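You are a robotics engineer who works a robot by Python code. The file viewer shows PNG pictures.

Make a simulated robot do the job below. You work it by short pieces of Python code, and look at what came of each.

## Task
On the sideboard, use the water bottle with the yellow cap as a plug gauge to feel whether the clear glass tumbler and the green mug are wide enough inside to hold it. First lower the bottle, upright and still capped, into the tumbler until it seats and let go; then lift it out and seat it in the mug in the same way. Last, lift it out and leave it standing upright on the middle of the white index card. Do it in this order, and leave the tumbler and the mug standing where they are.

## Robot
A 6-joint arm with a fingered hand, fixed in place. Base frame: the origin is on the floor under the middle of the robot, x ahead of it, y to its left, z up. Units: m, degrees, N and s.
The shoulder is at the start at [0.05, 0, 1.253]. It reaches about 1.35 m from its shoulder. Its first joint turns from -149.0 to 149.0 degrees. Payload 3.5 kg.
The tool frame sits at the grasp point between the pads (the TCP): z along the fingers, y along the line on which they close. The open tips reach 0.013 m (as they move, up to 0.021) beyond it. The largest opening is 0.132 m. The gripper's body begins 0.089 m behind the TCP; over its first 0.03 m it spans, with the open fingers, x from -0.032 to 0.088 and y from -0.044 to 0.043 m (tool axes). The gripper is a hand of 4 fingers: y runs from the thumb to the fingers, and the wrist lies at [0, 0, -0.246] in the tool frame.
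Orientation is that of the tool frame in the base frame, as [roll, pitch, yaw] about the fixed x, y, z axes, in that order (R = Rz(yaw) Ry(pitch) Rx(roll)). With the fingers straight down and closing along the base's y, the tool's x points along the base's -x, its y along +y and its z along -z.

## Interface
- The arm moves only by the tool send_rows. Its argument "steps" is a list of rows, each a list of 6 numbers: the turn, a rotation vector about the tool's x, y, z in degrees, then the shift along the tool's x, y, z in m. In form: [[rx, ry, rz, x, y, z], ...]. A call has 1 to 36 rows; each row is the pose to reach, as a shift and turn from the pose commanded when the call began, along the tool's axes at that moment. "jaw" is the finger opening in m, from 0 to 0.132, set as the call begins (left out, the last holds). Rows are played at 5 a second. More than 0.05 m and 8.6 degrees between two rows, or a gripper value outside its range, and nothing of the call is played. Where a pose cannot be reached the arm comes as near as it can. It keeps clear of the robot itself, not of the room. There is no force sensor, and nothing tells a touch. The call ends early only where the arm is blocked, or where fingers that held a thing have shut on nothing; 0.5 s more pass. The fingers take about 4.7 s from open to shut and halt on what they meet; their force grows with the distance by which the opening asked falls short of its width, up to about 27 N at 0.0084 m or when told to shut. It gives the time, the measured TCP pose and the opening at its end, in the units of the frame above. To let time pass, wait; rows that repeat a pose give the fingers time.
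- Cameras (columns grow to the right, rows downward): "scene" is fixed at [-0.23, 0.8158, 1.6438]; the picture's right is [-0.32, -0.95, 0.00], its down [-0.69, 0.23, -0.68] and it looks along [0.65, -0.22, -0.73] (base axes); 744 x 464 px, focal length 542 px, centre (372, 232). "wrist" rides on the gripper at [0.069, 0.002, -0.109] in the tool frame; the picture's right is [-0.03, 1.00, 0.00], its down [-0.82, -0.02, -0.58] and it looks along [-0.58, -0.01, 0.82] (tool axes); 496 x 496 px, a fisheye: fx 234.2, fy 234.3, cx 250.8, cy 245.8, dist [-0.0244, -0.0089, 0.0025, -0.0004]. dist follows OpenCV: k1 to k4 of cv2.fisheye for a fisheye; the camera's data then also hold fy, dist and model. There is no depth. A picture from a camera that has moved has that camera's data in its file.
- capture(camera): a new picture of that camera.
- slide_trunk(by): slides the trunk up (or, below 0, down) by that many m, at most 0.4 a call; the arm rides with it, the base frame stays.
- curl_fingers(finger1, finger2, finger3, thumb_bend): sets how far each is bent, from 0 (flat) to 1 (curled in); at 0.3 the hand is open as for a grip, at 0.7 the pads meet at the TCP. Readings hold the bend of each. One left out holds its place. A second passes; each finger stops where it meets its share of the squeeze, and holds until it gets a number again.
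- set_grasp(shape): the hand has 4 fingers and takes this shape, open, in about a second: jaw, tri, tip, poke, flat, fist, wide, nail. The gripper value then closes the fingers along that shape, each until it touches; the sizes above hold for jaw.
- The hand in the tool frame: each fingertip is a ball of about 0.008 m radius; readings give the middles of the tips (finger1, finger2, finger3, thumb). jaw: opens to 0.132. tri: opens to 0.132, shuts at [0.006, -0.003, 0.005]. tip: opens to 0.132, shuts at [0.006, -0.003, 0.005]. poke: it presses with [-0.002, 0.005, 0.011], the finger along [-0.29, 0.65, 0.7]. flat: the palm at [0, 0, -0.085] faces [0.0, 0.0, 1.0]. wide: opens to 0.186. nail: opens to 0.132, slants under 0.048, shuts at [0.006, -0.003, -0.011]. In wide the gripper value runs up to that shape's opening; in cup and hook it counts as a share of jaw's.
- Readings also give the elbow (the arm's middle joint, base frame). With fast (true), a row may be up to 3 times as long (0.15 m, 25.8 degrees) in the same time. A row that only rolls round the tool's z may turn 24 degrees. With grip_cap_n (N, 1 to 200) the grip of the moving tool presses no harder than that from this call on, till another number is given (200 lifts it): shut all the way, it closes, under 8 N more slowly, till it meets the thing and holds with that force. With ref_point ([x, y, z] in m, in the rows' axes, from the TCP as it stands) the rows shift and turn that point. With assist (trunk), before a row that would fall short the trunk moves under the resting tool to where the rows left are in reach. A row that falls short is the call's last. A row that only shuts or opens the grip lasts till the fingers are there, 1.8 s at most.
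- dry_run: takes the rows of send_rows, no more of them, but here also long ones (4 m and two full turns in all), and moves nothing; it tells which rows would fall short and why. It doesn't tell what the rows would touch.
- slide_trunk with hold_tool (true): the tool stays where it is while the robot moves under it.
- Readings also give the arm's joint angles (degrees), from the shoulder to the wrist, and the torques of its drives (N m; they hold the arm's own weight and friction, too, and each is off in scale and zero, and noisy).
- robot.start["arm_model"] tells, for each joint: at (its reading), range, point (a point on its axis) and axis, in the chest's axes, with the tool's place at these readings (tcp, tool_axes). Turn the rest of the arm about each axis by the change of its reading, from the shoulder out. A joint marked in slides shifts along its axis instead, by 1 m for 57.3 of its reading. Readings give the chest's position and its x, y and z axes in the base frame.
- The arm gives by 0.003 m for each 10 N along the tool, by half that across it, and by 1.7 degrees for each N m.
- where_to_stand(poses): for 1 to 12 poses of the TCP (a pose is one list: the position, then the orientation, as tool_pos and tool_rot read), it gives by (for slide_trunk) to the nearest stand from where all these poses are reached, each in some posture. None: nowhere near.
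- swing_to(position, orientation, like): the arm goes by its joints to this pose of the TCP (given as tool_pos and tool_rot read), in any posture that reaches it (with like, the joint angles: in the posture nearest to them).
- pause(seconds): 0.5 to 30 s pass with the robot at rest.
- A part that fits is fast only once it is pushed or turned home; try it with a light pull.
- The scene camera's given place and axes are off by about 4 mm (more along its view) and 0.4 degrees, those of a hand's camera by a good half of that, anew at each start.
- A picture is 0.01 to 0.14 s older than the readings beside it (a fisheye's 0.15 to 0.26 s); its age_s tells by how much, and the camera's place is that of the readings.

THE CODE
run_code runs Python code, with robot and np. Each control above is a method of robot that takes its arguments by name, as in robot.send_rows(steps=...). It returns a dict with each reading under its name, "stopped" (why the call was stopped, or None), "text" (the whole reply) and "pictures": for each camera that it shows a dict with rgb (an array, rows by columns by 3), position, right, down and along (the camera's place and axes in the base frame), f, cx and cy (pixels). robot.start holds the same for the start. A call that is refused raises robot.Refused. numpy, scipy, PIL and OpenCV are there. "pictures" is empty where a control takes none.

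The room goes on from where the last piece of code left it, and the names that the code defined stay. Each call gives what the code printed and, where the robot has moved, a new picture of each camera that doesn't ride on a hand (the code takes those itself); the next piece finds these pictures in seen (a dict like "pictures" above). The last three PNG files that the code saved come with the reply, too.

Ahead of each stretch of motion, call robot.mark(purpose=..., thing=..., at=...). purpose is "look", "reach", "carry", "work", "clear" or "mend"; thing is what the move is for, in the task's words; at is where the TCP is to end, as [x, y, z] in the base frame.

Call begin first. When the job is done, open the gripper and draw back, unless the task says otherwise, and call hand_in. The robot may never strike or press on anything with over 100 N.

Request:
begin()

```text
The code runs in /workdir/runs/start0.
clock: 0.0
tool_pos: [0.4611, 0.3955, 1.0068]
tool_rot: [-179.9, 0.1, -180.0]
opening: 0.132
shape: jaw
bend: [0.3, 0.3, 0.3, 0.3]
fingertips: [[0.0181, 0.0739, 0.0046], [-0.0179, 0.0749, 0.0052], [-0.0176, -0.0738, 0.0045], [0.0182, -0.0734, 0.0044]]
joint angles: [-43.8, 0.0, 2.6, 2.6, 0.0, -90.0, -46.2]
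joint torques: [-0.02, 0.07, -0.04, -0.01, 0.01, -0.06, -0.01]
elbow: [0.3889, 0.3294, 1.2517]
trunk travel left (down, up): [-0.918, 0.052]
chest position: [0.0018, -0.0004, 1.2546]
chest axes: [[1.0, 0.0, 0.0], [0.0, 1.0, 0.0], [0.0, 0.0, 1.0]]
at 0 s; pictures: scene
```

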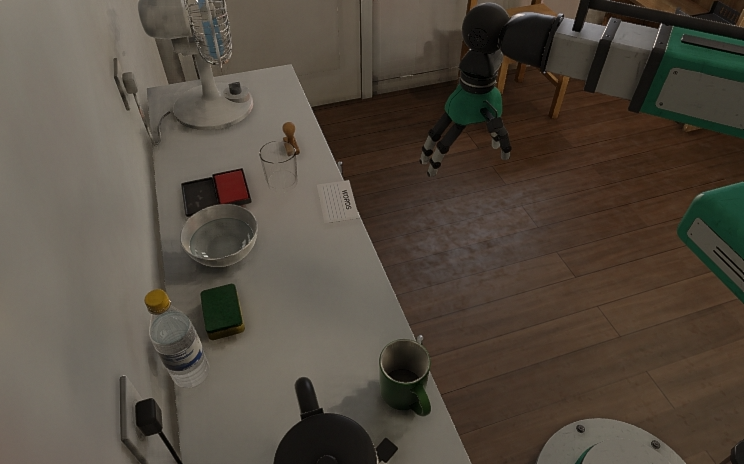

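```python
import numpy as np, cv2
from PIL import Image
s=robot.start
print({k:v for k,v in s.items() if k not in('pictures','text')})
p=s['pictures']['scene']
print({k:v for k,v in p.items() if k!='rgb'})
Image.fromarray(p['rgb']).resize((1488,928),Image.LANCZOS).save('s0.png')
w=robot.capture(camera='wrist')
pw=w['pictures']['wrist']
print({k:v for k,v in pw.items() if k!='rgb'})
Image.fromarray(pw['rgb']).resize((992,992),Image.LANCZOS).save('w0.png')
```

```text
{'stopped': None, 'clock': 0.0, 'tool_pos': [0.4611, 0.3955, 1.0068], 'tool_rot': [-179.9, 0.1, -180.0], 'opening': 0.132, 'shape': 'jaw', 'bend': [0.3, 0.3, 0.3, 0.3], 'fingertips': [[0.0181, 0.0739, 0.0046], [-0.0179, 0.0749, 0.0052], [-0.0176, -0.0738, 0.0045], [0.0182, -0.0734, 0.0044]], 'joint angles': [-43.8, 0.0, 2.6, 2.6, 0.0, -90.0, -46.2], 'joint torques': [-0.02, 0.07, -0.04, -0.01, 0.01, -0.06, -0.01], 'elbow': [0.3889, 0.3294, 1.2517], 'trunk travel left (down, up)': [-0.918, 0.052], 'chest position': [0.0018, -0.0004, 1.2546], 'chest axes': [[1.0, 0.0, 0.0], [0.0, 1.0, 0.0], [0.0, 0.0, 1.0]], 'arm_model': {'at': [-43.84, 0.01, 2.6, 2.6, 0.0, -90.0, -46.16], 'range': [[-147.0, 147.0], [0.0, 0.0], [0.0, 18.0], [0.0, 18.0], [-164.0, 164.0], [-115.0, 115.0], [-172.0, 172.0]], 'point': [[0.05, 0.0, -0.11], [0.05, 0.0, 0.0], [0.3423, 0.2807, 0.0], [0.3894, 0.326, 0.0], [0.3894, 0.326, 0.0], [0.4616, 0.3952, 0.0], [0.4616, 0.3952, -0.065]], 'axis': [[0.0, 0.0, -1.0], [0.0, 0.0, 0.0], [0.7213, 0.6927, 0.0], [0.7213, 0.6927, 0.0], [0.7213, 0.6927, 0.0], [0.6926, -0.7213, 0.0], [0.0, 0.0, -1.0]], 'slides': [False, False, True, True, False, False, False], 'tcp': [0.4616, 0.3952, -0.2463], 'tool_axes': [[-1.0, 0.0, 0.0], [0.0, 1.0, 0.0], [0.0, 0.0, -1.0]]}}
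{'position': array([-0.23  ,  0.8158,  1.6438]), 'right': array([-0.3194, -0.9476,  0.    ]), 'down': array([-0.6911,  0.233 , -0.6841]), 'along': array([ 0.6483, -0.2185, -0.7293]), 'f': 541.6, 'cx': 372.0, 'cy': 232.0, 'age_s': 0.077}
{'position': array([0.392 , 0.3971, 1.116 ]), 'right': array([2.660e-02, 9.997e-01, 4.000e-04]), 'down': array([ 0.8154, -0.022 ,  0.5785]), 'along': array([ 0.5783, -0.0151, -0.8157]), 'f': 234.2, 'cx': 250.8, 'cy': 245.8, 'fy': 234.3, 'dist': array([-0.0244, -0.0089,  0.0025, -0.0004]), 'model': 'fisheye', 'age_s': 0.228}
at 0 s; pictures: s0.png, w0.png
```

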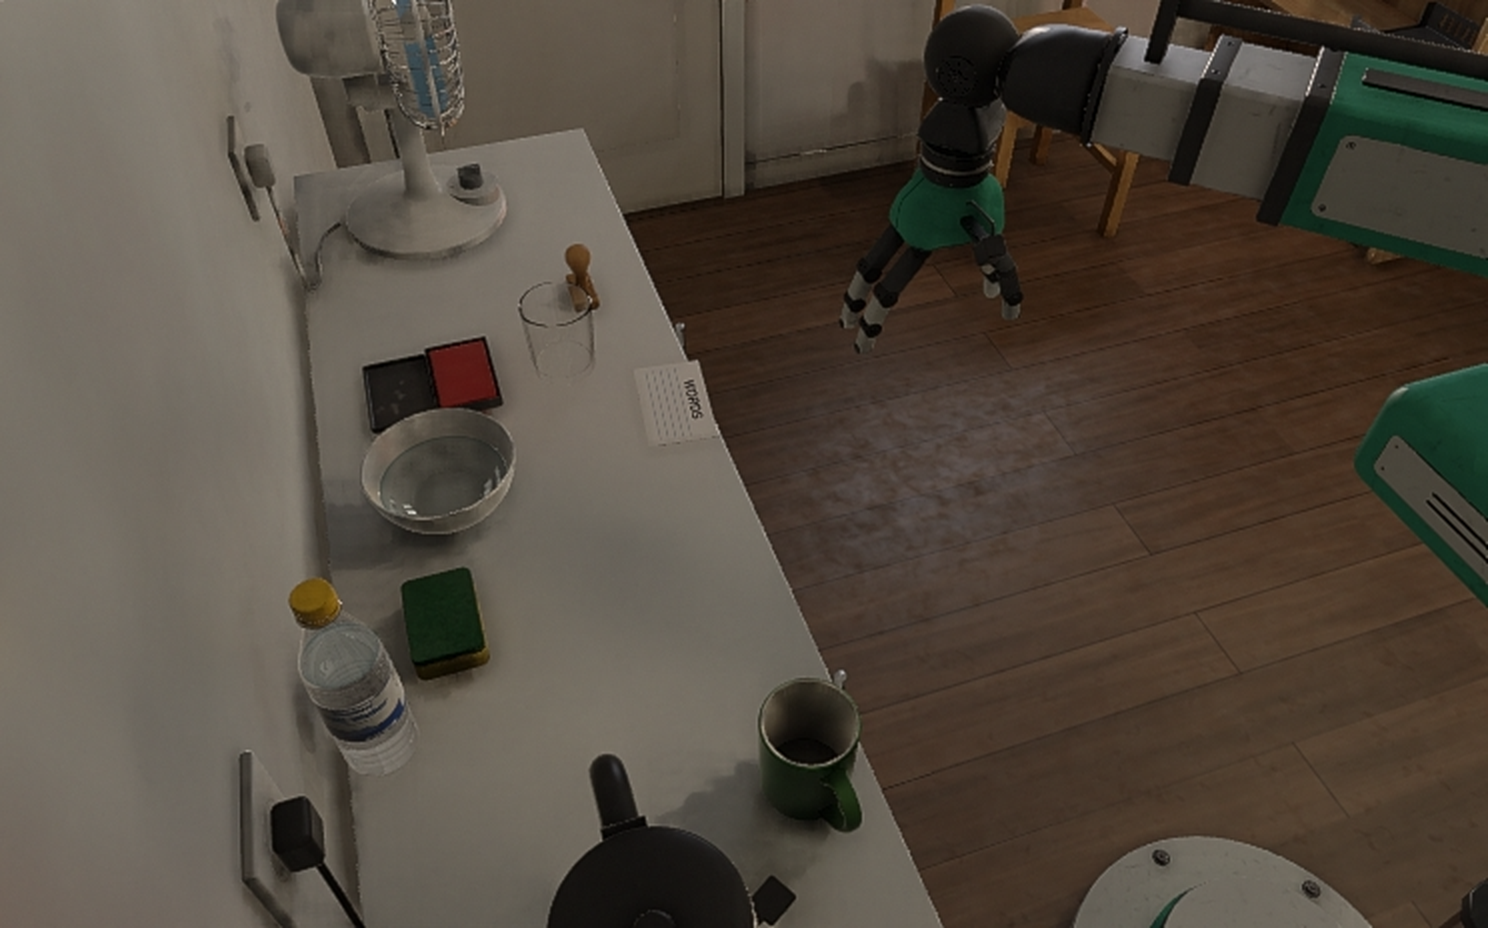

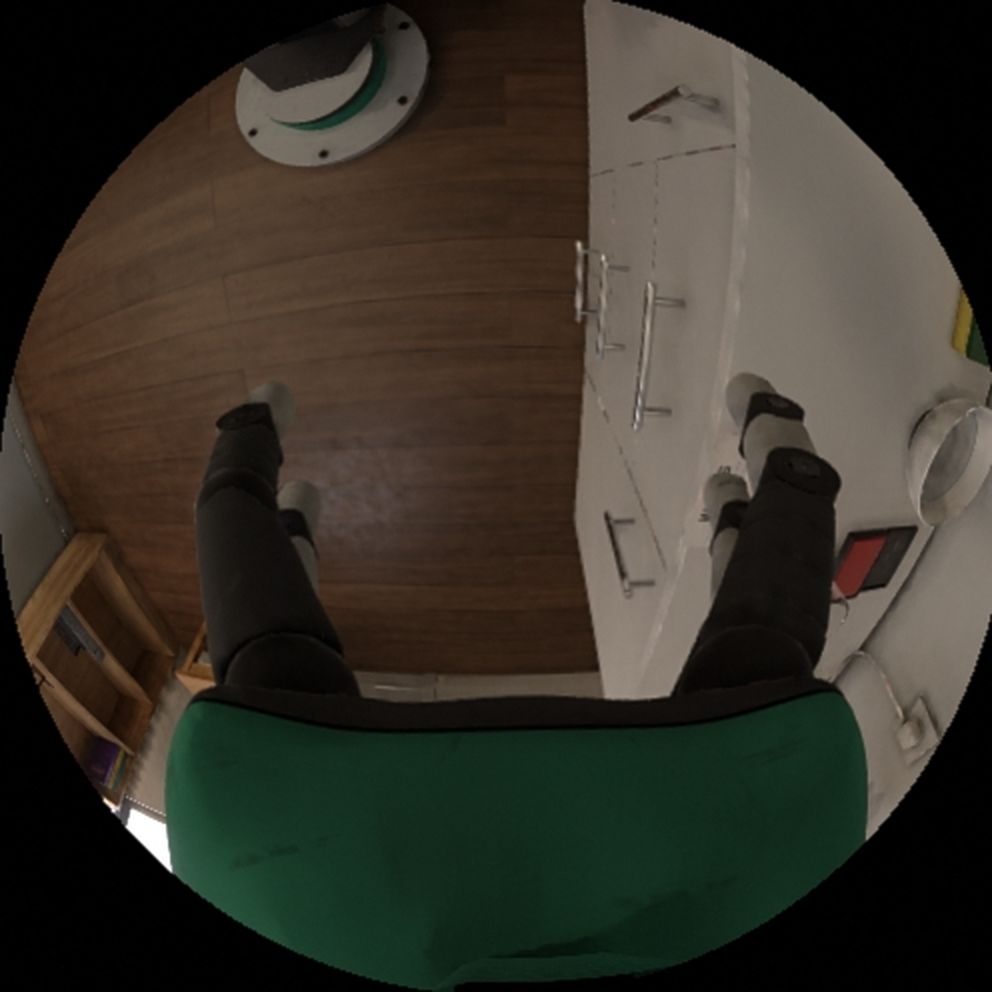

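```python
from scipy.spatial.transform import Rotation as Rot
def ray(p,u,v):
    if p.get('model')=='fisheye':
        K=np.array([[p['f'],0,p['cx']],[0,p['fy'],p['cy']],[0,0,1]])
        xd=(u-p['cx'])/p['f']; yd=(v-p['cy'])/p['fy']
        td=np.hypot(xd,yd); t=td; k=p['dist']
        for i in range(20):
            f=t*(1+k[0]*t**2+k[1]*t**4+k[2]*t**6+k[3]*t**8)-td
            df=1+3*k[0]*t**2+5*k[1]*t**4+7*k[2]*t**6+9*k[3]*t**8
            t-=f/df
        d=np.array([np.sin(t)*xd/max(td,1e-9),np.sin(t)*yd/max(td,1e-9),np.cos(t)])
    else:
        d=np.array([(u-p['cx'])/p['f'],(v-p['cy'])/p['f'],1.0])
    D=d[0]*np.array(p['right'])+d[1]*np.array(p['down'])+d[2]*np.array(p['along'])
    return np.array(p['position']),D/np.linalg.norm(D)
def proj(p,X):
    X=np.atleast_2d(X)-np.array(p['position'])
    x=X@np.array(p['right']);y=X@np.array(p['down']);z=X@np.array(p['along'])
    if p.get('model')=='fisheye':
        r=np.hypot(x,y);t=np.arctan2(r,z);k=p['dist']
        td=t*(1+k[0]*t**2+k[1]*t**4+k[2]*t**6+k[3]*t**8)
        return np.stack([p['cx']+p['f']*td*x/r,p['cy']+p['fy']*td*y/r],1)
    return np.stack([p['cx']+p['f']*x/z,p['cy']+p['f']*y/z],1)
def onz(p,u,v,z):
    o,d=ray(p,u,v); return o+d*(z-o[2])/d[2]
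def tri(rs):
    A=np.zeros((3,3));b=np.zeros(3)
    for o,d in rs:
        M=np.eye(3)-np.outer(d,d);A+=M;b+=M@o
    X=np.linalg.solve(A,b)
    return X,[float(np.linalg.norm(np.cross(X-o,d))) for o,d in rs]
def crop(p,box,sc,name,gain=1.0,pts=None,grid=10,img=None):
    x0,y0,x1,y1=box
    im=(p['rgb'] if img is None else img)[y0:y1,x0:x1].astype(np.float32)
    im=cv2.resize(im,None,fx=sc,fy=sc,interpolation=cv2.INTER_CUBIC)
    im=np.ascontiguousarray(np.clip(im*gain,0,255).astype(np.uint8))
    if grid:
        for x in range((x0//grid+1)*grid,x1,grid):
            X=int((x-x0+.5)*sc); cv2.line(im,(X,0),(X,8),(255,255,0),1); cv2.putText(im,str(x),(X-12,20),0,0.38,(255,255,0),1)
        for y in range((y0//grid+1)*grid,y1,grid):
            Y=int((y-y0+.5)*sc); cv2.line(im,(0,Y),(8,Y),(255,255,0),1); cv2.putText(im,str(y),(10,Y+4),0,0.38,(255,255,0),1)
    if pts is not None:
        for q in pts:
            cv2.circle(im,(int(round((q[0]-x0+.5)*sc-.5)),int(round((q[1]-y0+.5)*sc-.5))),1,(255,0,255),-1)
    Image.fromarray(im).save(name)
def avgcap(cam,n=8):
    ims=[];
    for i in range(n):
        q=robot.capture(camera=cam)['pictures'][cam]; ims.append(q['rgb'].astype(np.float32))
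    q=dict(q); q['rgb']=np.mean(ims,0); print('noise',np.std(ims,0).mean()); return q
S0=avgcap('scene');W0=avgcap('wrist')
crop(S0,(170,110,370,280),6,'a.png',1.6)
crop(S0,(130,270,260,400),8,'b.png',1.8)
crop(W0,(330,130,496,330),6,'c.png',1.5)
```

```text
noise 0.6902487
noise 3.0766468
at 0 s; pictures: a.png, b.png, c.png
```

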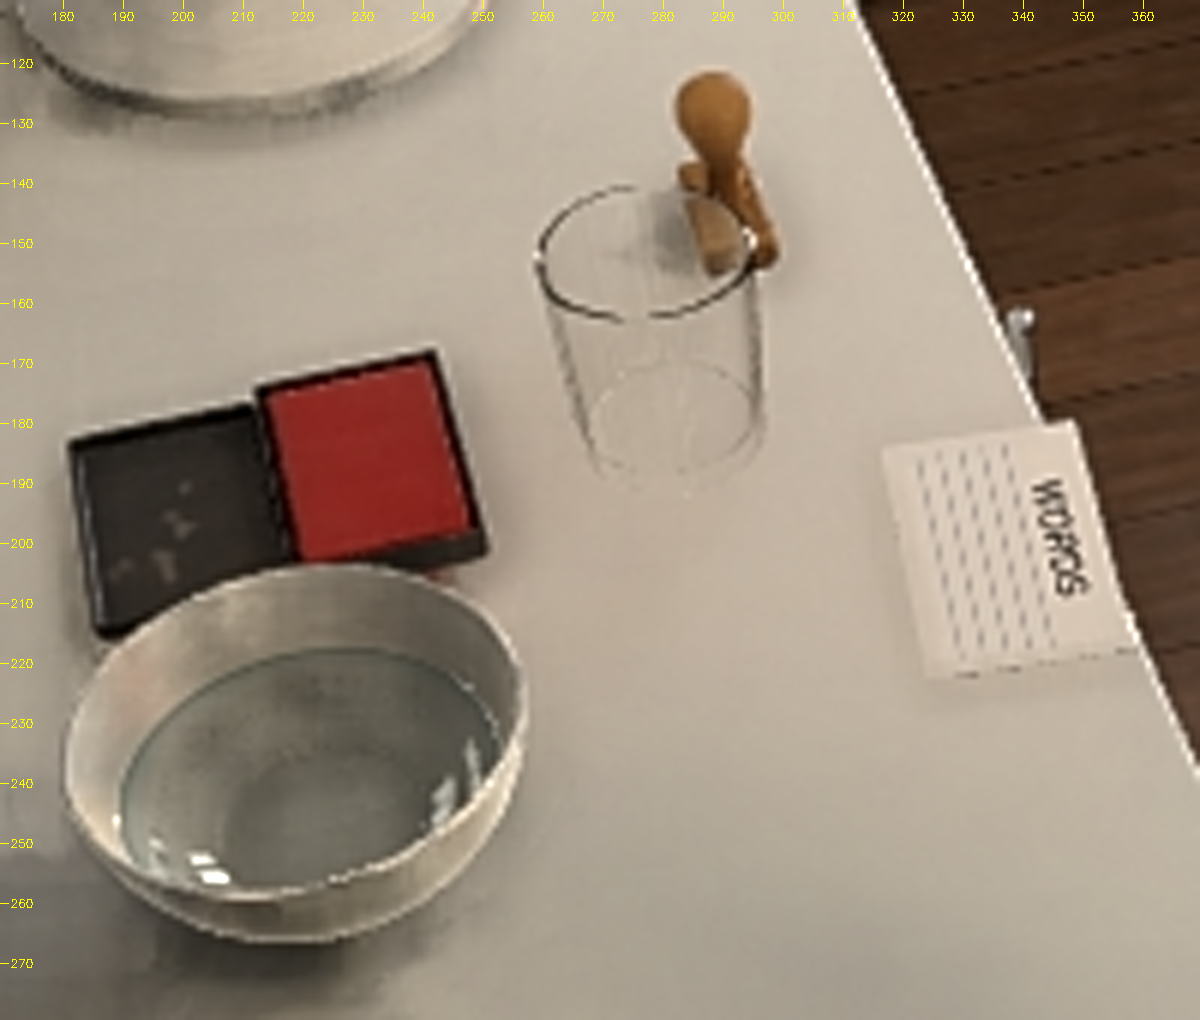

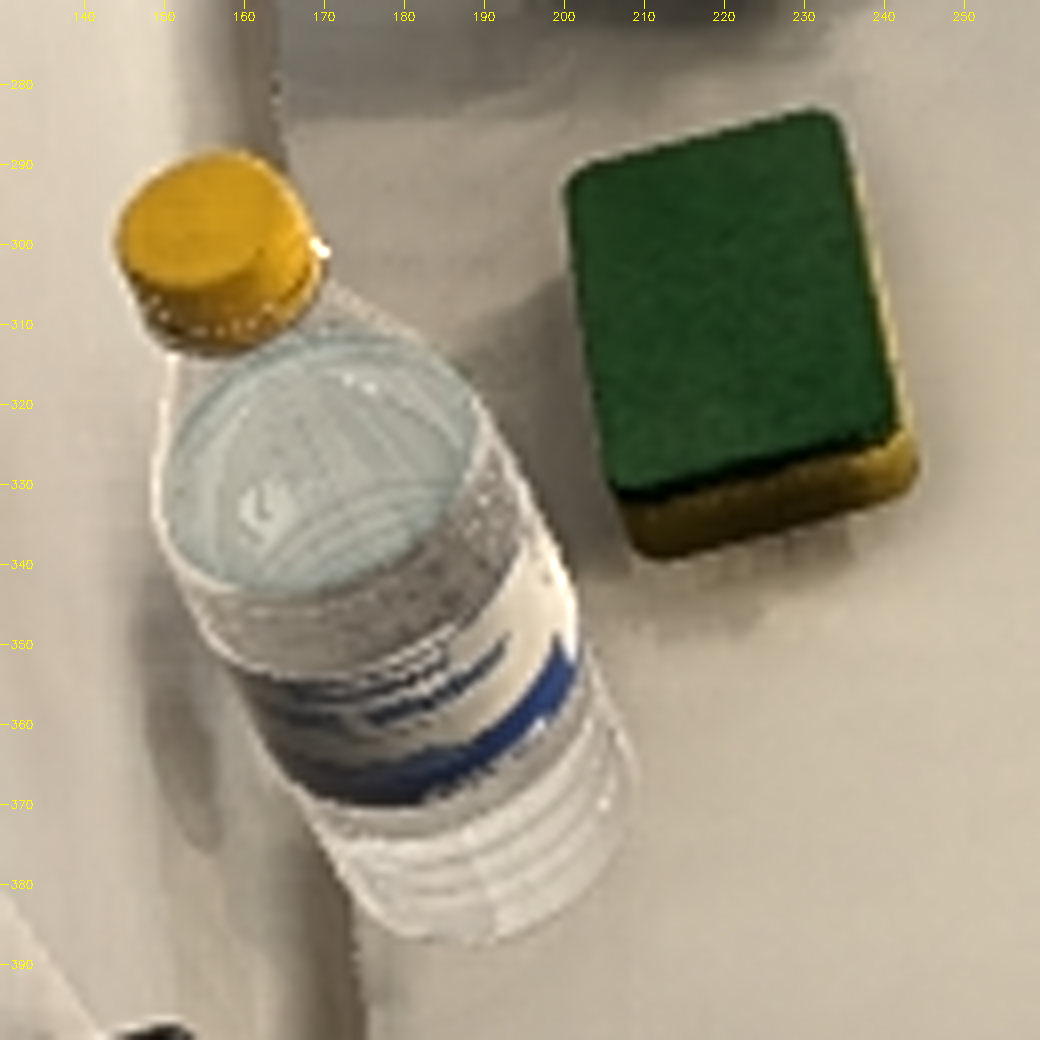

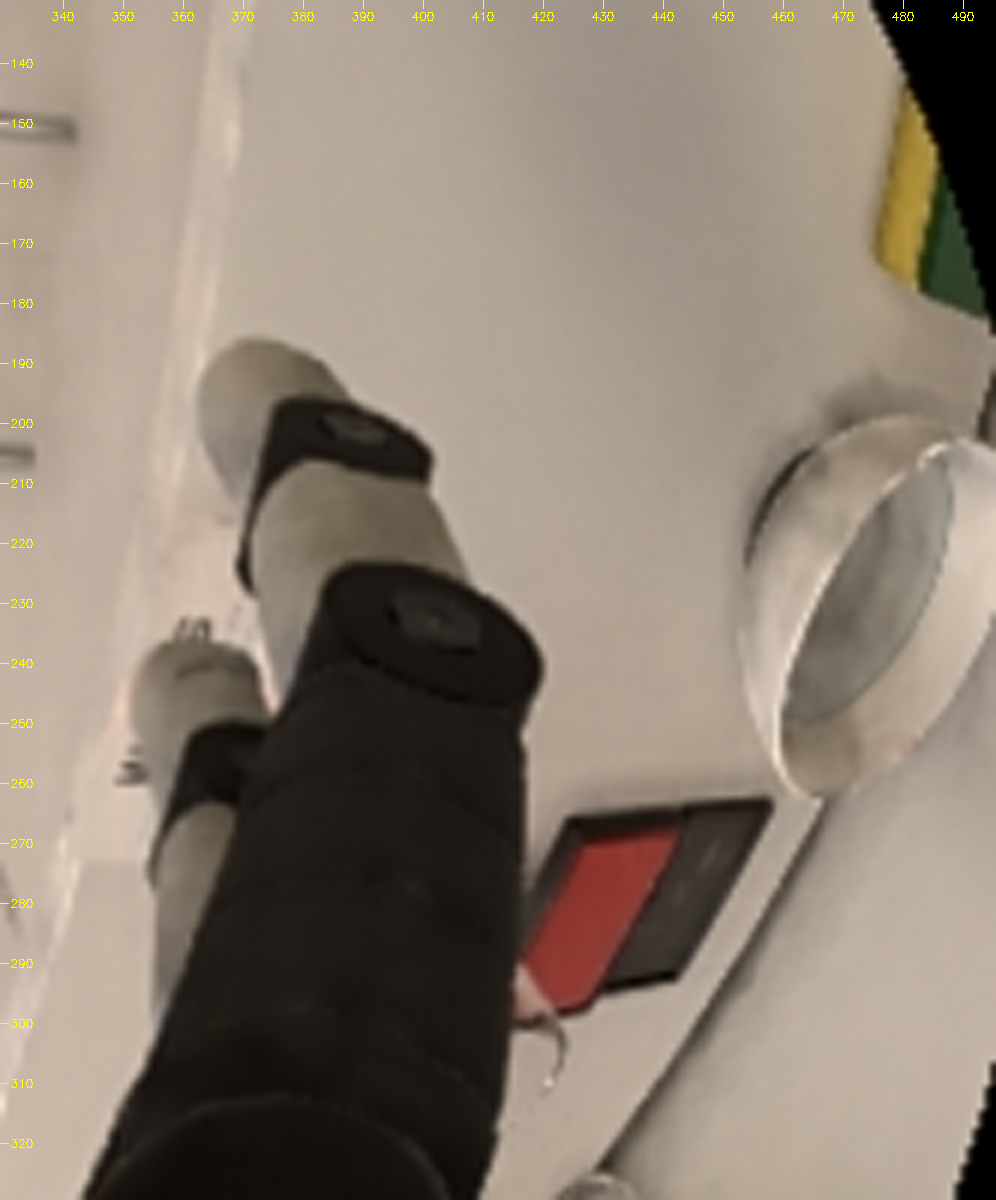

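```python
for a,b in [((250.7,201.5),(423.7,265.5)),((247.5,197.5),(426.5,270)),((219.5,203),(442.7,267)),((180.7,182.7),(442.5,292.5)),((185.3,214.5),(458,262.5)),((348.3,179.2),(338.5,273))]:
    print(tri([ray(S0,*a),ray(W0,*b)]))
crop(S0,(360,320,450,430),10,'a.png',2.0)
crop(S0,(245,125,315,205),12,'b.png',1.6)
crop(S0,(410,80,530,190),8,'c.png',2.0,pts=proj(S0,np.array(s['tool_pos'])+Rot.from_euler('xyz',s['tool_rot'],degrees=True).apply(s['fingertips'])))
```

```text
(array([0.69194717, 0.79157914, 0.79678093]), [0.005700386757676931, 0.005700386757677045])
(array([0.69654063, 0.79656026, 0.80725866]), [0.005101269850526719, 0.005101269850526948])
(array([0.69444992, 0.85820596, 0.80837164]), [0.007061214013881694, 0.00706121401388167])
(array([0.79936129, 0.9349826 , 0.80292117]), [0.005934906793549241, 0.005934906793549166])
(array([0.69188723, 0.93466453, 0.80018896]), [0.006362321306513906, 0.0063623213065137135])
(array([0.69302421, 0.56133157, 0.79852077]), [0.005292540015536192, 0.005292540015536113])
at 0 s; pictures: a.png, b.png, c.png
```

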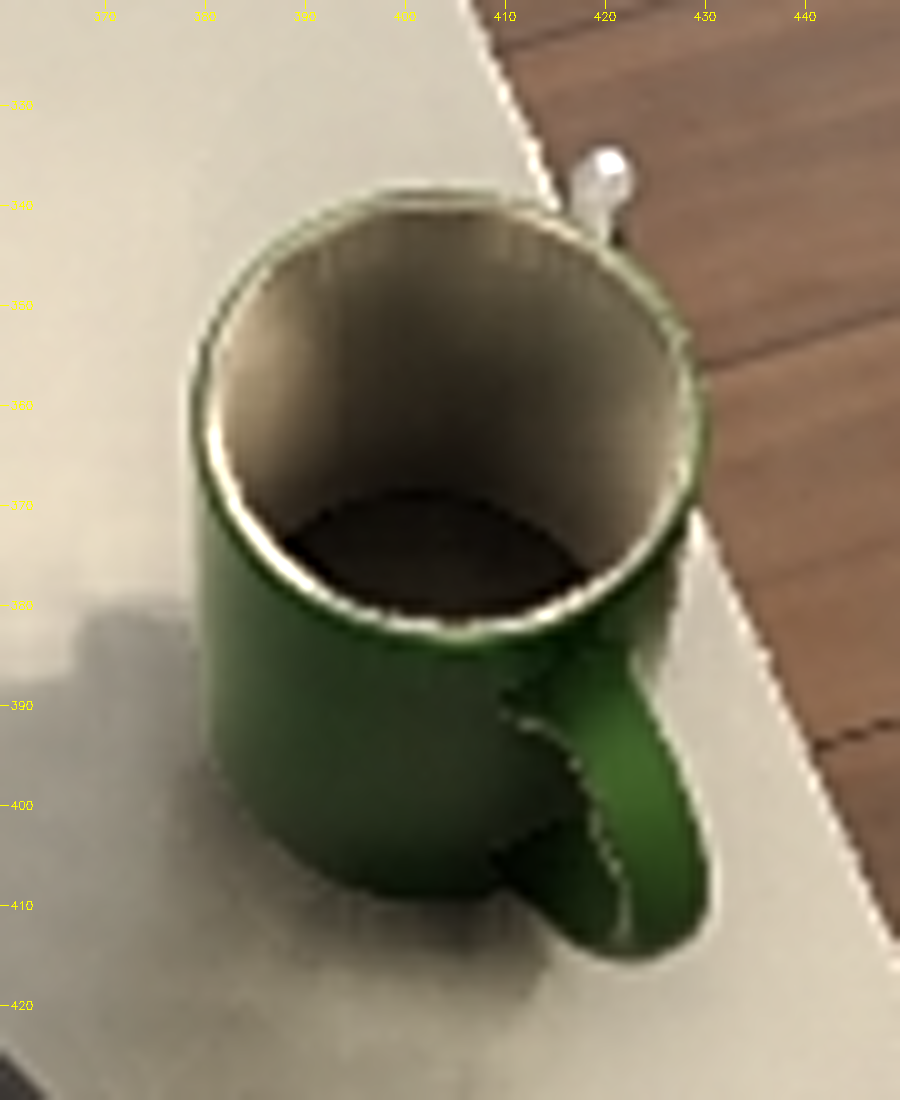

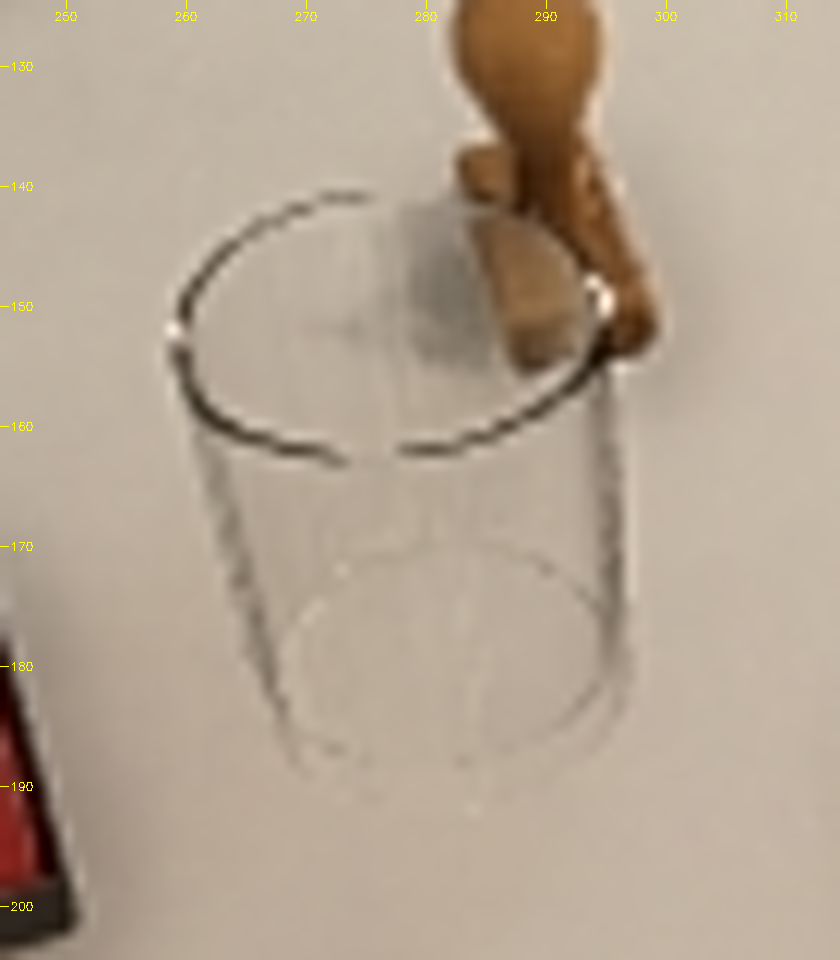

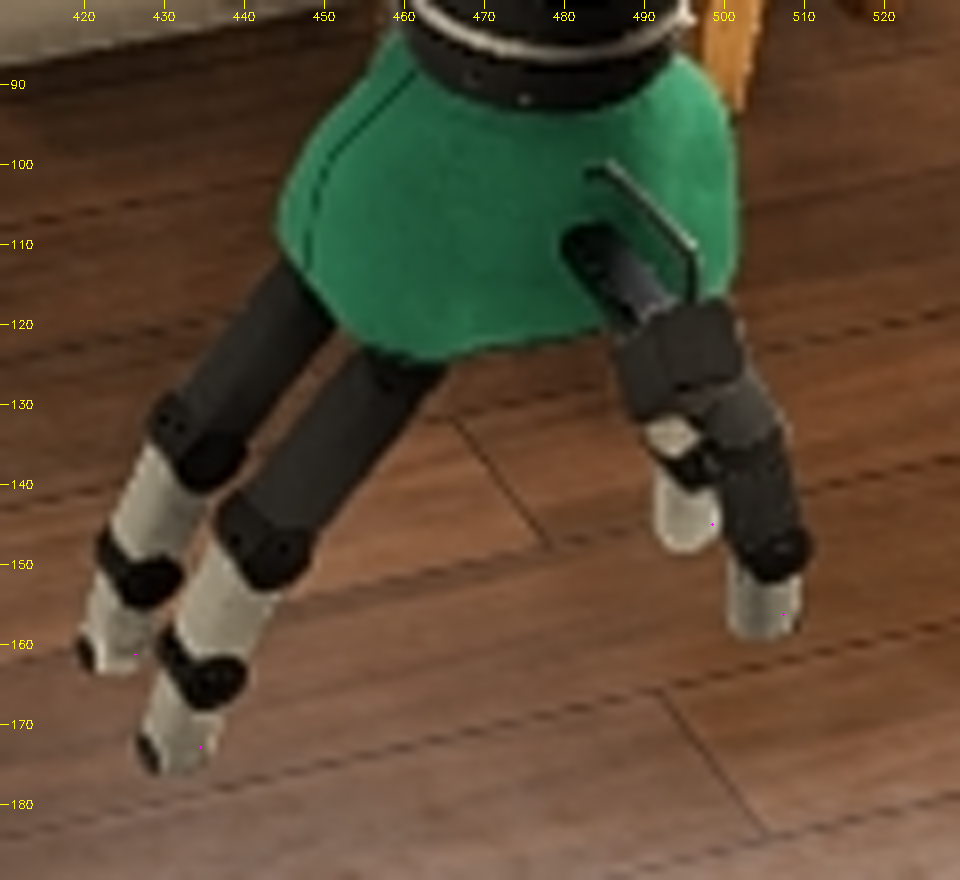

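```python
from scipy.optimize import least_squares
def adj(p,rv,dt=(0,0,0)):
    # rv: rotation vector (deg) in camera axes, dt shift in the camera axes
    q=dict(p);B=np.stack([p['right'],p['down'],p['along']],1)
    U,_,Vt=np.linalg.svd(B);B=U@Vt
    B2=B@Rot.from_rotvec(np.radians(rv)).as_matrix()
    q['right'],q['down'],q['along']=B2[:,0],B2[:,1],B2[:,2]
    q['position']=np.array(p['position'])+B@np.array(dt);return q
tipsW=np.array(s['tool_pos'])+Rot.from_euler('xyz',s['tool_rot'],degrees=True).apply(s['fingertips'])
Sc=adj(S0,[-0.1,0.3,0]);print(proj(Sc,tipsW)-proj(S0,tipsW))
for a,b in [((250.7,201.5),(423.7,265.5)),((247.5,197.5),(426.5,270)),((219.5,203),(442.7,267)),((180.7,182.7),(442.5,292.5)),((348.3,179.2),(338.5,273))]:
    print(tri([ray(Sc,*a),ray(W0,*b)]))
def circfit(p,pts,z):
    P=np.array([onz(p,u,v,z)[:2] for u,v in pts])
    A=np.c_[2*P,np.ones(len(P))];c=np.linalg.lstsq(A,(P**2).sum(1),rcond=None)[0]
    r=np.sqrt(c[2]+c[0]**2+c[1]**2);return np.round([c[0],c[1],r,np.std(np.linalg.norm(P-c[:2],axis=1))],4)
Z=0.80
print('card',[onz(Sc,*q,Z).round(3) for q in [(348.3,179.2),(316.3,184.3),(324,222.5),(359,217.5)]])
tr=[(259.3,152),(262,146),(268,142.3),(274,140.8),(286,141.7),(292,145.5),(295,150.5),(292,156.8),(286,160.5),(279,162.2),(271,162.2),(263,159.6)]
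tb=[(267.7,180),(273,172),(283,169.8),(291,172.5),(295.5,179),(291,184.8),(283,188),(273,187)]
print('tumb bottom',circfit(Sc,tb,Z+.008))
for h in (.08,.09,.1,.11):print('tumb rim',h,circfit(Sc,tr,Z+h))
mr=[(378.7,361),(384,346.5),(393,340),(403,338),(415,340.5),(425,348.5),(430.3,361),(427,373.5),(418,381.3),(406,384),(394,382),(383,373.5)]
mb=[(380.5,395),(384.5,402),(391,407),(400,409.4),(408,409)]
print('mug bottom',circfit(Sc,mb,Z+.003))
for h in (.08,.09,.1,.11):print('mug rim',h,circfit(Sc,mr,Z+h))
bb=[(173.5,381.5),(178,385.5),(189,387.5),(199,384.5),(206,378),(209.5,368)]
print('bottle bottom',circfit(Sc,bb,Z+.005))
ct=[(144.3,299),(148,292.5),(157,288.5),(163,290.3),(165,295),(161.5,301.5),(153,305.3),(146.5,303.5)]
for h in (.16,.17,.18,.19,.2,.21):print('cap',h,circfit(Sc,ct,Z+h))
print('edge',[onz(Sc,*q,Z).round(3) for q in [(291.5,64.5),(370,238),(449,413.5),(147.5,88),(165,284),(175.5,400)]])
```

```text
[[-2.85886549 -0.91036801]
 [-2.84949702 -0.91434116]
 [-2.95263759 -0.85160789]
 [-2.9770781  -0.8524545 ]]
(array([0.68654965, 0.78602741, 0.7996237 ]), [0.003618674404428681, 0.0036186744044289666])
(array([0.69110051, 0.79095377, 0.81001309]), [0.00308205004780464, 0.003082050047804441])
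(array([0.68944693, 0.85233485, 0.81073365]), [0.005049724312931779, 0.005049724312931635])
(array([0.79301074, 0.92808944, 0.80554184]), [0.004066453903141754, 0.0040664539031416685])
(array([0.6851441 , 0.55749241, 0.80377112]), [0.0030450235643036385, 0.003045023564303592])
card [array([0.694, 0.556, 0.8  ]), array([0.7  , 0.632, 0.8  ]), array([0.575, 0.648, 0.8  ]), array([0.566, 0.571, 0.8  ])]
tumb bottom [0.7356 0.7058 0.0321 0.0008]
tumb rim 0.08 [0.7472 0.7048 0.0396 0.0008]
tumb rim 0.09 [0.7344 0.7062 0.0391 0.0008]
tumb rim 0.1 [0.7216 0.7077 0.0386 0.0008]
tumb rim 0.11 [0.7088 0.7091 0.0381 0.0008]
mug bottom [1.574e-01 6.287e-01 3.660e-02 2.000e-04]
mug rim 0.08 [1.655e-01 6.238e-01 4.080e-02 2.000e-04]
mug rim 0.09 [1.603e-01 6.263e-01 4.030e-02 2.000e-04]
mug rim 0.1 [1.551e-01 6.288e-01 3.970e-02 2.000e-04]
mug rim 0.11 [1.499e-01 6.313e-01 3.920e-02 2.000e-04]
bottle bottom [3.026e-01 9.576e-01 3.130e-02 3.000e-04]
cap 0.16 [3.515e-01 9.708e-01 1.570e-02 3.000e-04]
cap 0.17 [3.430e-01 9.685e-01 1.540e-02 3.000e-04]
cap 0.18 [3.345e-01 9.663e-01 1.520e-02 3.000e-04]
cap 0.19 [3.26e-01 9.64e-01 1.50e-02 3.00e-04]
cap 0.2 [3.175e-01 9.617e-01 1.480e-02 3.000e-04]
cap 0.21 [3.090e-01 9.595e-01 1.450e-02 3.000e-04]
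edge [array([1.243, 0.565, 0.8  ]), array([0.5  , 0.568, 0.8  ]), array([0.093, 0.57 , 0.8  ]), array([1.246, 0.98 , 0.8  ]), array([0.513, 0.986, 0.8  ]), array([0.26 , 0.988, 0.8  ])]
at 0 s; pictures: none, as the robot has not moved
```

```python
crop(W0,(400,310,496,410),9,'a.png',1.6)
crop(S0,(95,45,185,155),9,'b.png',1.6)
crop(S0,(100,340,420,464),4,'c.png',2.0,grid=20)
```

```text
at 0 s; pictures: a.png, b.png, c.png
```

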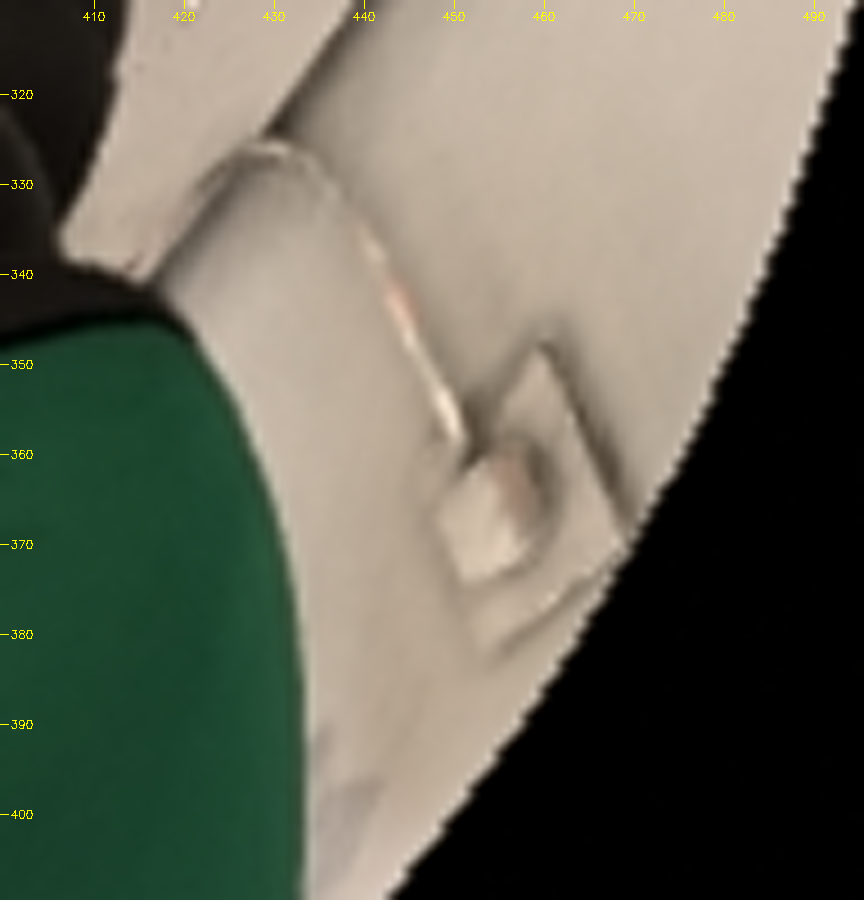

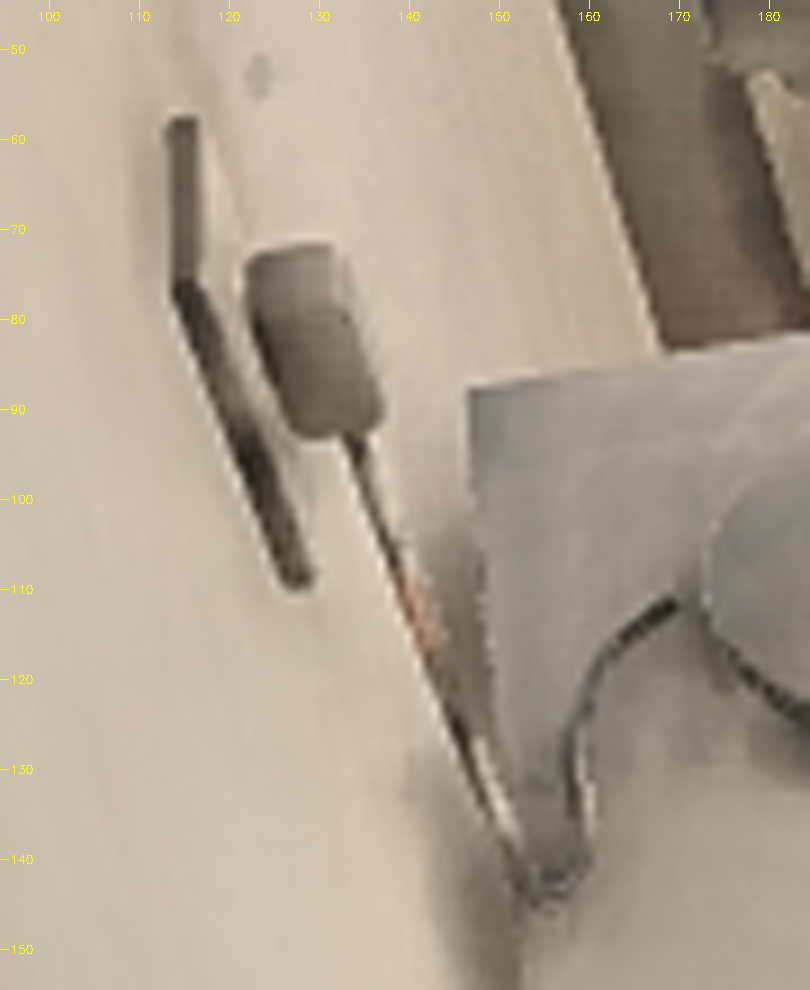

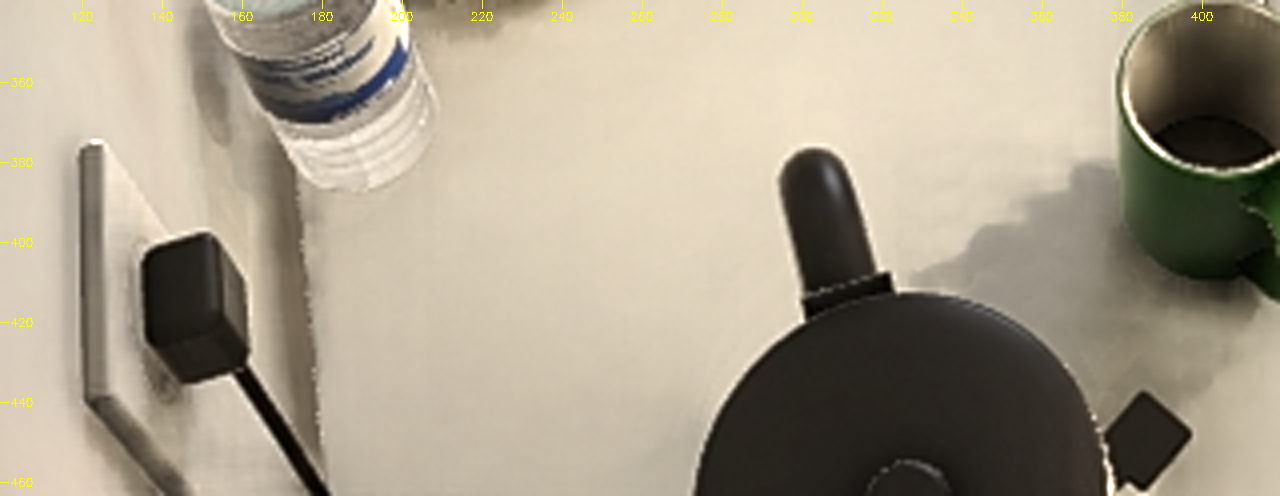

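```python
for a,b in [((129.5,109.5),(459.5,348)),((117,75.5),(469,370.5)),((116.5,57.5),(453.5,383))]:
    print(tri([ray(Sc,*a),ray(W0,*b)]))
def circ(c,r,z,n=60):
    a=np.linspace(0,2*np.pi,n,endpoint=False);return np.c_[c[0]+r*np.cos(a),c[1]+r*np.sin(a),np.full(n,z)]
wl=[(150.5,330),(154,321),(162,314),(172,311),(183,313.5),(189,321),(186,331),(178,339.5),(166,344),(155,340.5)]
for h in (.13,.14,.15,.16):print('water',h,circfit(Sc,wl,Z+h))
for h in (.21,.215,.22):print('cap',h,circfit(Sc,ct,Z+h))
cf=[(388,373.5),(394,370),(402,368.3),(410,370),(418,375.5)]
for h in (0.005,.01,.02,.03):print('mug floor',h,circfit(Sc,cf,Z+h))
B=np.array([0.3035,0.958])
P=np.vstack([circ(B,.0315,Z+.005),circ(B,.0315,Z+.15),circ(B,.0145,Z+.215),circ(B,.0145,Z+.198)])
crop(Sc,(130,270,230,400),8,'a.png',1.7,pts=proj(Sc,P))
M=np.array([0.157,0.628])
P=np.vstack([circ(M,.04,Z+.096),circ(M,.0365,Z+.096),circ(M,.036,Z+.008)])
crop(Sc,(360,320,450,430),9,'b.png',2.5,pts=proj(Sc,P))
for z in (.9,.95,1.0,1.05): print('kettle',z,onz(Sc,303,377,z).round(3),onz(Sc,326,464,z).round(3),onz(Sc,326,412,z).round(3))
def ony(p,u,v,y):
    o,d=ray(p,u,v); return o+d*(y-o[1])/d[1]
print([ony(Sc,*q,1.0).round(3) for q in [(125,375),(125,438)]])
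```

```text
(array([0.88999935, 0.99181932, 0.95645924]), [0.0032258233836941264, 0.0032258233836939907])
(array([0.88857757, 0.99059219, 1.04143708]), [0.0022181939532936274, 0.002218193953294049])
(array([0.96913656, 0.99065206, 1.04014043]), [0.001739639168442009, 0.0017396391684418378])
water 0.13 [3.105e-01 9.596e-01 2.930e-02 7.000e-04]
water 0.14 [3.030e-01 9.576e-01 2.890e-02 7.000e-04]
water 0.15 [2.954e-01 9.556e-01 2.850e-02 6.000e-04]
water 0.16 [2.878e-01 9.536e-01 2.800e-02 6.000e-04]
cap 0.21 [3.090e-01 9.595e-01 1.450e-02 3.000e-04]
cap 0.215 [3.047e-01 9.583e-01 1.440e-02 3.000e-04]
cap 0.22 [3.005e-01 9.572e-01 1.430e-02 3.000e-04]
mug floor 0.005 [1.592e-01 6.256e-01 3.400e-02 1.000e-04]
mug floor 0.01 [1.569e-01 6.267e-01 3.380e-02 1.000e-04]
mug floor 0.02 [1.522e-01 6.290e-01 3.340e-02 1.000e-04]
mug floor 0.03 [1.476e-01 6.313e-01 3.300e-02 1.000e-04]
kettle 0.9 [0.178 0.783 0.9  ] [0.044 0.785 0.9  ] [0.114 0.765 0.9  ]
kettle 0.95 [0.151 0.785 0.95 ] [0.025 0.787 0.95 ] [0.091 0.769 0.95 ]
kettle 1.0 [0.123 0.788 1.   ] [0.007 0.789 1.   ] [0.068 0.772 1.   ]
kettle 1.05 [0.096 0.79  1.05 ] [-0.012  0.791  1.05 ] [0.045 0.775 1.05 ]
[array([0.186, 1.   , 1.022]), array([0.098, 1.   , 1.029])]
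at 0 s; pictures: a.png, b.png
```

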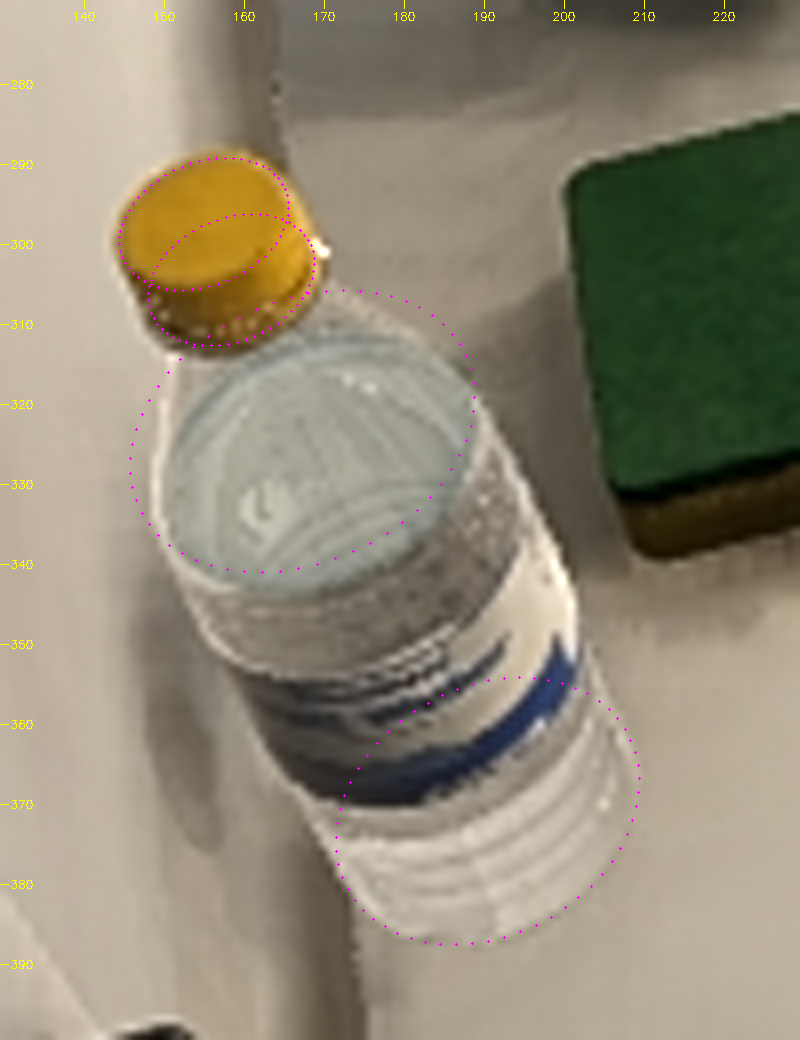

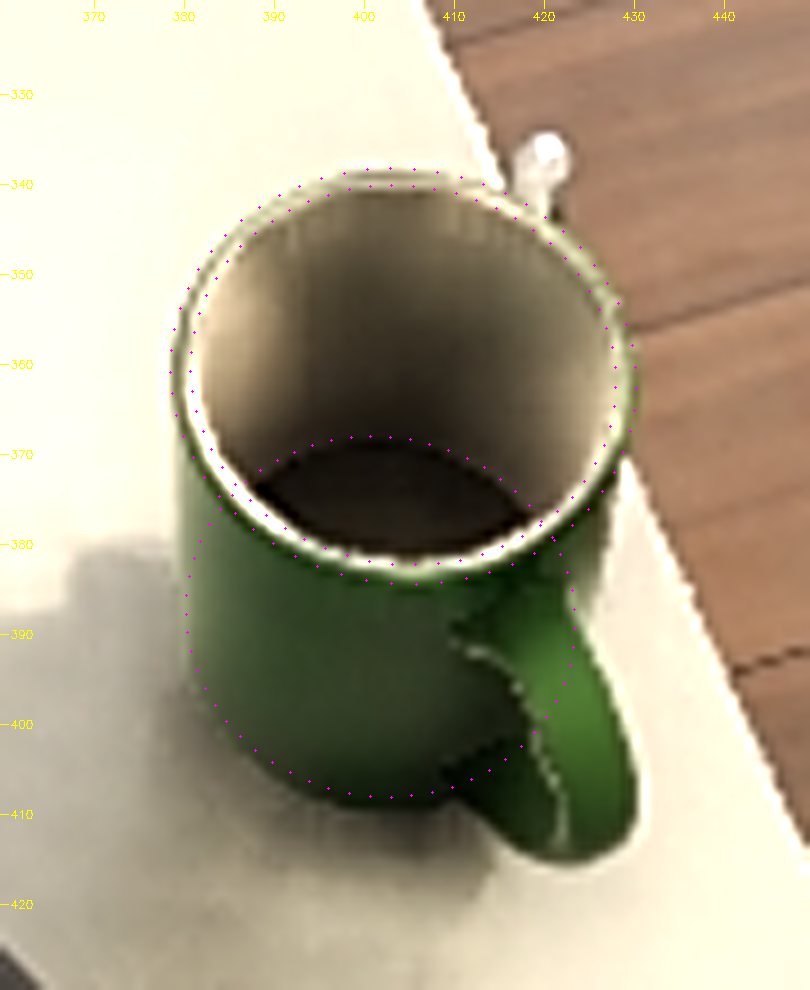

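```python
from scipy.interpolate import PchipInterpolator
def Rof(az,th):
    a,t=np.radians([az,th])
    z=np.array([np.cos(t)*np.cos(a),np.cos(t)*np.sin(a),-np.sin(t)]);x=np.array([-np.sin(t)*np.cos(a),-np.sin(t)*np.sin(a),-np.cos(t)])
    return Rot.from_matrix(np.stack([x,np.cross(z,x),z],1))
cmd=[np.array([0.4615,0.3953,1.0067]),Rof(0,90)]
def torows(poses):
    p0,R0=cmd
    return [[float(v) for v in np.r_[np.degrees((R0.inv()*R).as_rotvec()),R0.inv().apply(np.array(p)-p0)]] for p,R in poses]
def steps(poses):
    q=[tuple(cmd)]+list(poses)
    return max(np.linalg.norm(b[0]-a[0]) for a,b in zip(q,q[1:])),max(np.degrees((a[1].inv()*b[1]).magnitude()) for a,b in zip(q,q[1:]))
def show(r):
    for k in('stopped','clock','tool_pos','tool_rot','opening','bend','fingertips','joint angles','joint torques','trunk travel left (down, up)'):print(k,r.get(k))
    Rm=Rot.from_euler('xyz',r['tool_rot'],degrees=True)
    print('err',(np.array(r['tool_pos'])-cmd[0]).round(4),np.degrees((Rm*cmd[1].inv()).as_rotvec()).round(2))
def go(poses,**kw):
    r=robot.send_rows(steps=torows(poses),**kw)
    cmd[0],cmd[1]=np.array(poses[-1][0]),poses[-1][1]
    show(r)
    if r['stopped']:print(r['text'])
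    return r
def ease(n,ramp=0.25):
    t=(np.arange(n)+.5)/n;v=np.minimum(1,np.minimum(t,1-t)/ramp);return np.cumsum(v)/v.sum()
def path(keys,n,ramp=0.25):
    K=np.array(keys,float);d=np.diff(K,axis=0)
    L=np.r_[0,np.cumsum(np.sqrt((d[:,:3]**2).sum(1)+((d[:,3:]*0.004)**2).sum(1)))]
    Q=PchipInterpolator(L/L[-1],K)(ease(n,ramp))
    return [(q[:3],Rof(q[3],q[4])) for q in Q]
P1=path([[*cmd[0],0,90],[0.385,0.60,1.0,82,44]],17)
print(steps(P1));print(robot.dry_run(steps=torows(P1))['text'])
T=[(np.array(k[:3]),Rof(*k[3:])) for k in [[0.385,0.60,1.0,82,44],[.303,.87,.935,90,35],[.303,.963,.922,90,35],[.303,.94,1.04,90,35],[.735,.71,1.04,90,35],[.735,.71,.93,90,35],[.735,.71,1.04,90,35],[.155,.632,1.04,120,35],[.155,.632,.93,120,35],[.634,.605,.925,90,35]]]
print(robot.dry_run(steps=torows(T))['text'])
```

```text
(np.float64(0.01712772328243816), np.float64(7.364798147001509))
would fall short: row 4, 5, 6, 7, 8, 9, 10, 11, 12, 13, 14, 15, 16, 17 (row 4: the arm can't take that pose from this posture; short by 0.007 m and 3.0 degrees; no clear posture reaches the last pose from here; with assist the robot looks for a place from which the rows are in reach)
fingertips at the last pose, as now bent (base frame): [[0.311, 0.601, 0.984], [0.314, 0.626, 1.01], [0.461, 0.606, 1.01], [0.457, 0.581, 0.984]]
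would fall short: row 1, 2, 3, 4, 5, 6, 7, 8, 9, 10 (row 1: the arm can't take that pose from this posture; short by 0.192 m and 81.0 degrees; no clear posture reaches the last pose from here; with assist the robot looks for a place from which the rows are in reach)
fingertips at the last pose, as now bent (base frame): [[0.56, 0.599, 0.908], [0.56, 0.619, 0.937], [0.708, 0.619, 0.937], [0.708, 0.599, 0.908]]
at 0 s; pictures: scene
```

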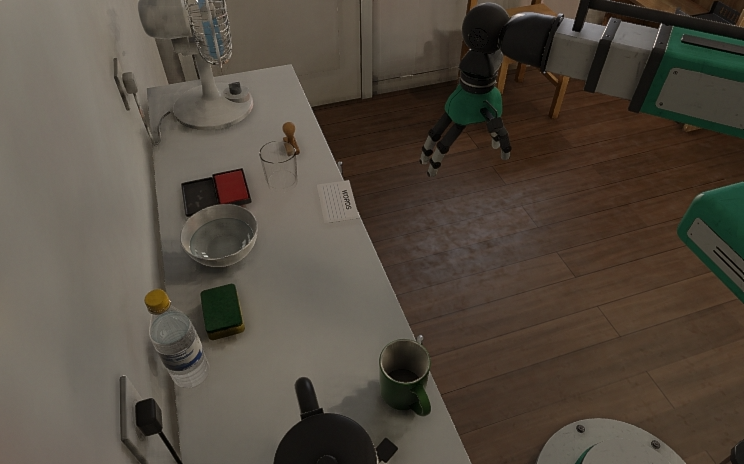

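```python
for sg in (1,-1):
    print(robot.dry_run(steps=[[0,0,0,0,0,sg*d] for d in (.002,.004,.008,.012,.02,.03,.04,.05,.06,.08,.1,.15)])['text'].split('\n')[0])
print([round(float((p+R.apply([0,0,-.2463]))[2]),4) for p,R in P1])
print([round(float(np.linalg.norm((p+R.apply([0,0,-.2463]))[:2]-[.05,0])),4) for p,R in P1])
for p,R in T:
    try:
        r=robot.where_to_stand(poses=[[*map(float,p),*map(float,R.as_euler('xyz',degrees=True))]]);print(p,r['text'],round(float((p+R.apply([0,0,-.2463]))[2]-1.253),3))
    except Exception as e:print(e)
```

```text
would fall short: row 2, 3, 4, 5, 6, 7, 8, 9, 10, 11, 12 (row 2: the arm can't take that pose from this posture; short by 0.004 m and 0.0 degrees; the last pose is in reach with the trunk moved by -0.15 m; with assist the robot looks for a place from which the rows are in reach)
would fall short: row 2, 3, 4, 5, 6, 7, 8, 9, 10, 11, 12 (row 2: the arm can't take that pose from this posture; short by 0.004 m and 0.0 degrees; no clear posture reaches the last pose from here; with assist the robot looks for a place from which the rows are in reach)
[1.2529, 1.2526, 1.2519, 1.2503, 1.2475, 1.2437, 1.2389, 1.2332, 1.2267, 1.2192, 1.2109, 1.2017, 1.1918, 1.1831, 1.1765, 1.1725, 1.1711]
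[0.5701, 0.5684, 0.5653, 0.5604, 0.5538, 0.5466, 0.5391, 0.5318, 0.5251, 0.5196, 0.5156, 0.5139, 0.5149, 0.5182, 0.5219, 0.5248, 0.5259]
[0.385 0.6   1.   ] by: None -0.082
[0.303 0.87  0.935] by: None -0.177
[0.303 0.963 0.922] by: None -0.19
[0.303 0.94  1.04 ] by: None -0.072
[0.735 0.71  1.04 ] by: None -0.072
[0.735 0.71  0.93 ] by: None -0.182
[0.735 0.71  1.04 ] by: None -0.072
[0.155 0.632 1.04 ] by: None -0.072
[0.155 0.632 0.93 ] by: None -0.182
[0.634 0.605 0.925] by: None -0.187
at 0 s; pictures: scene
```

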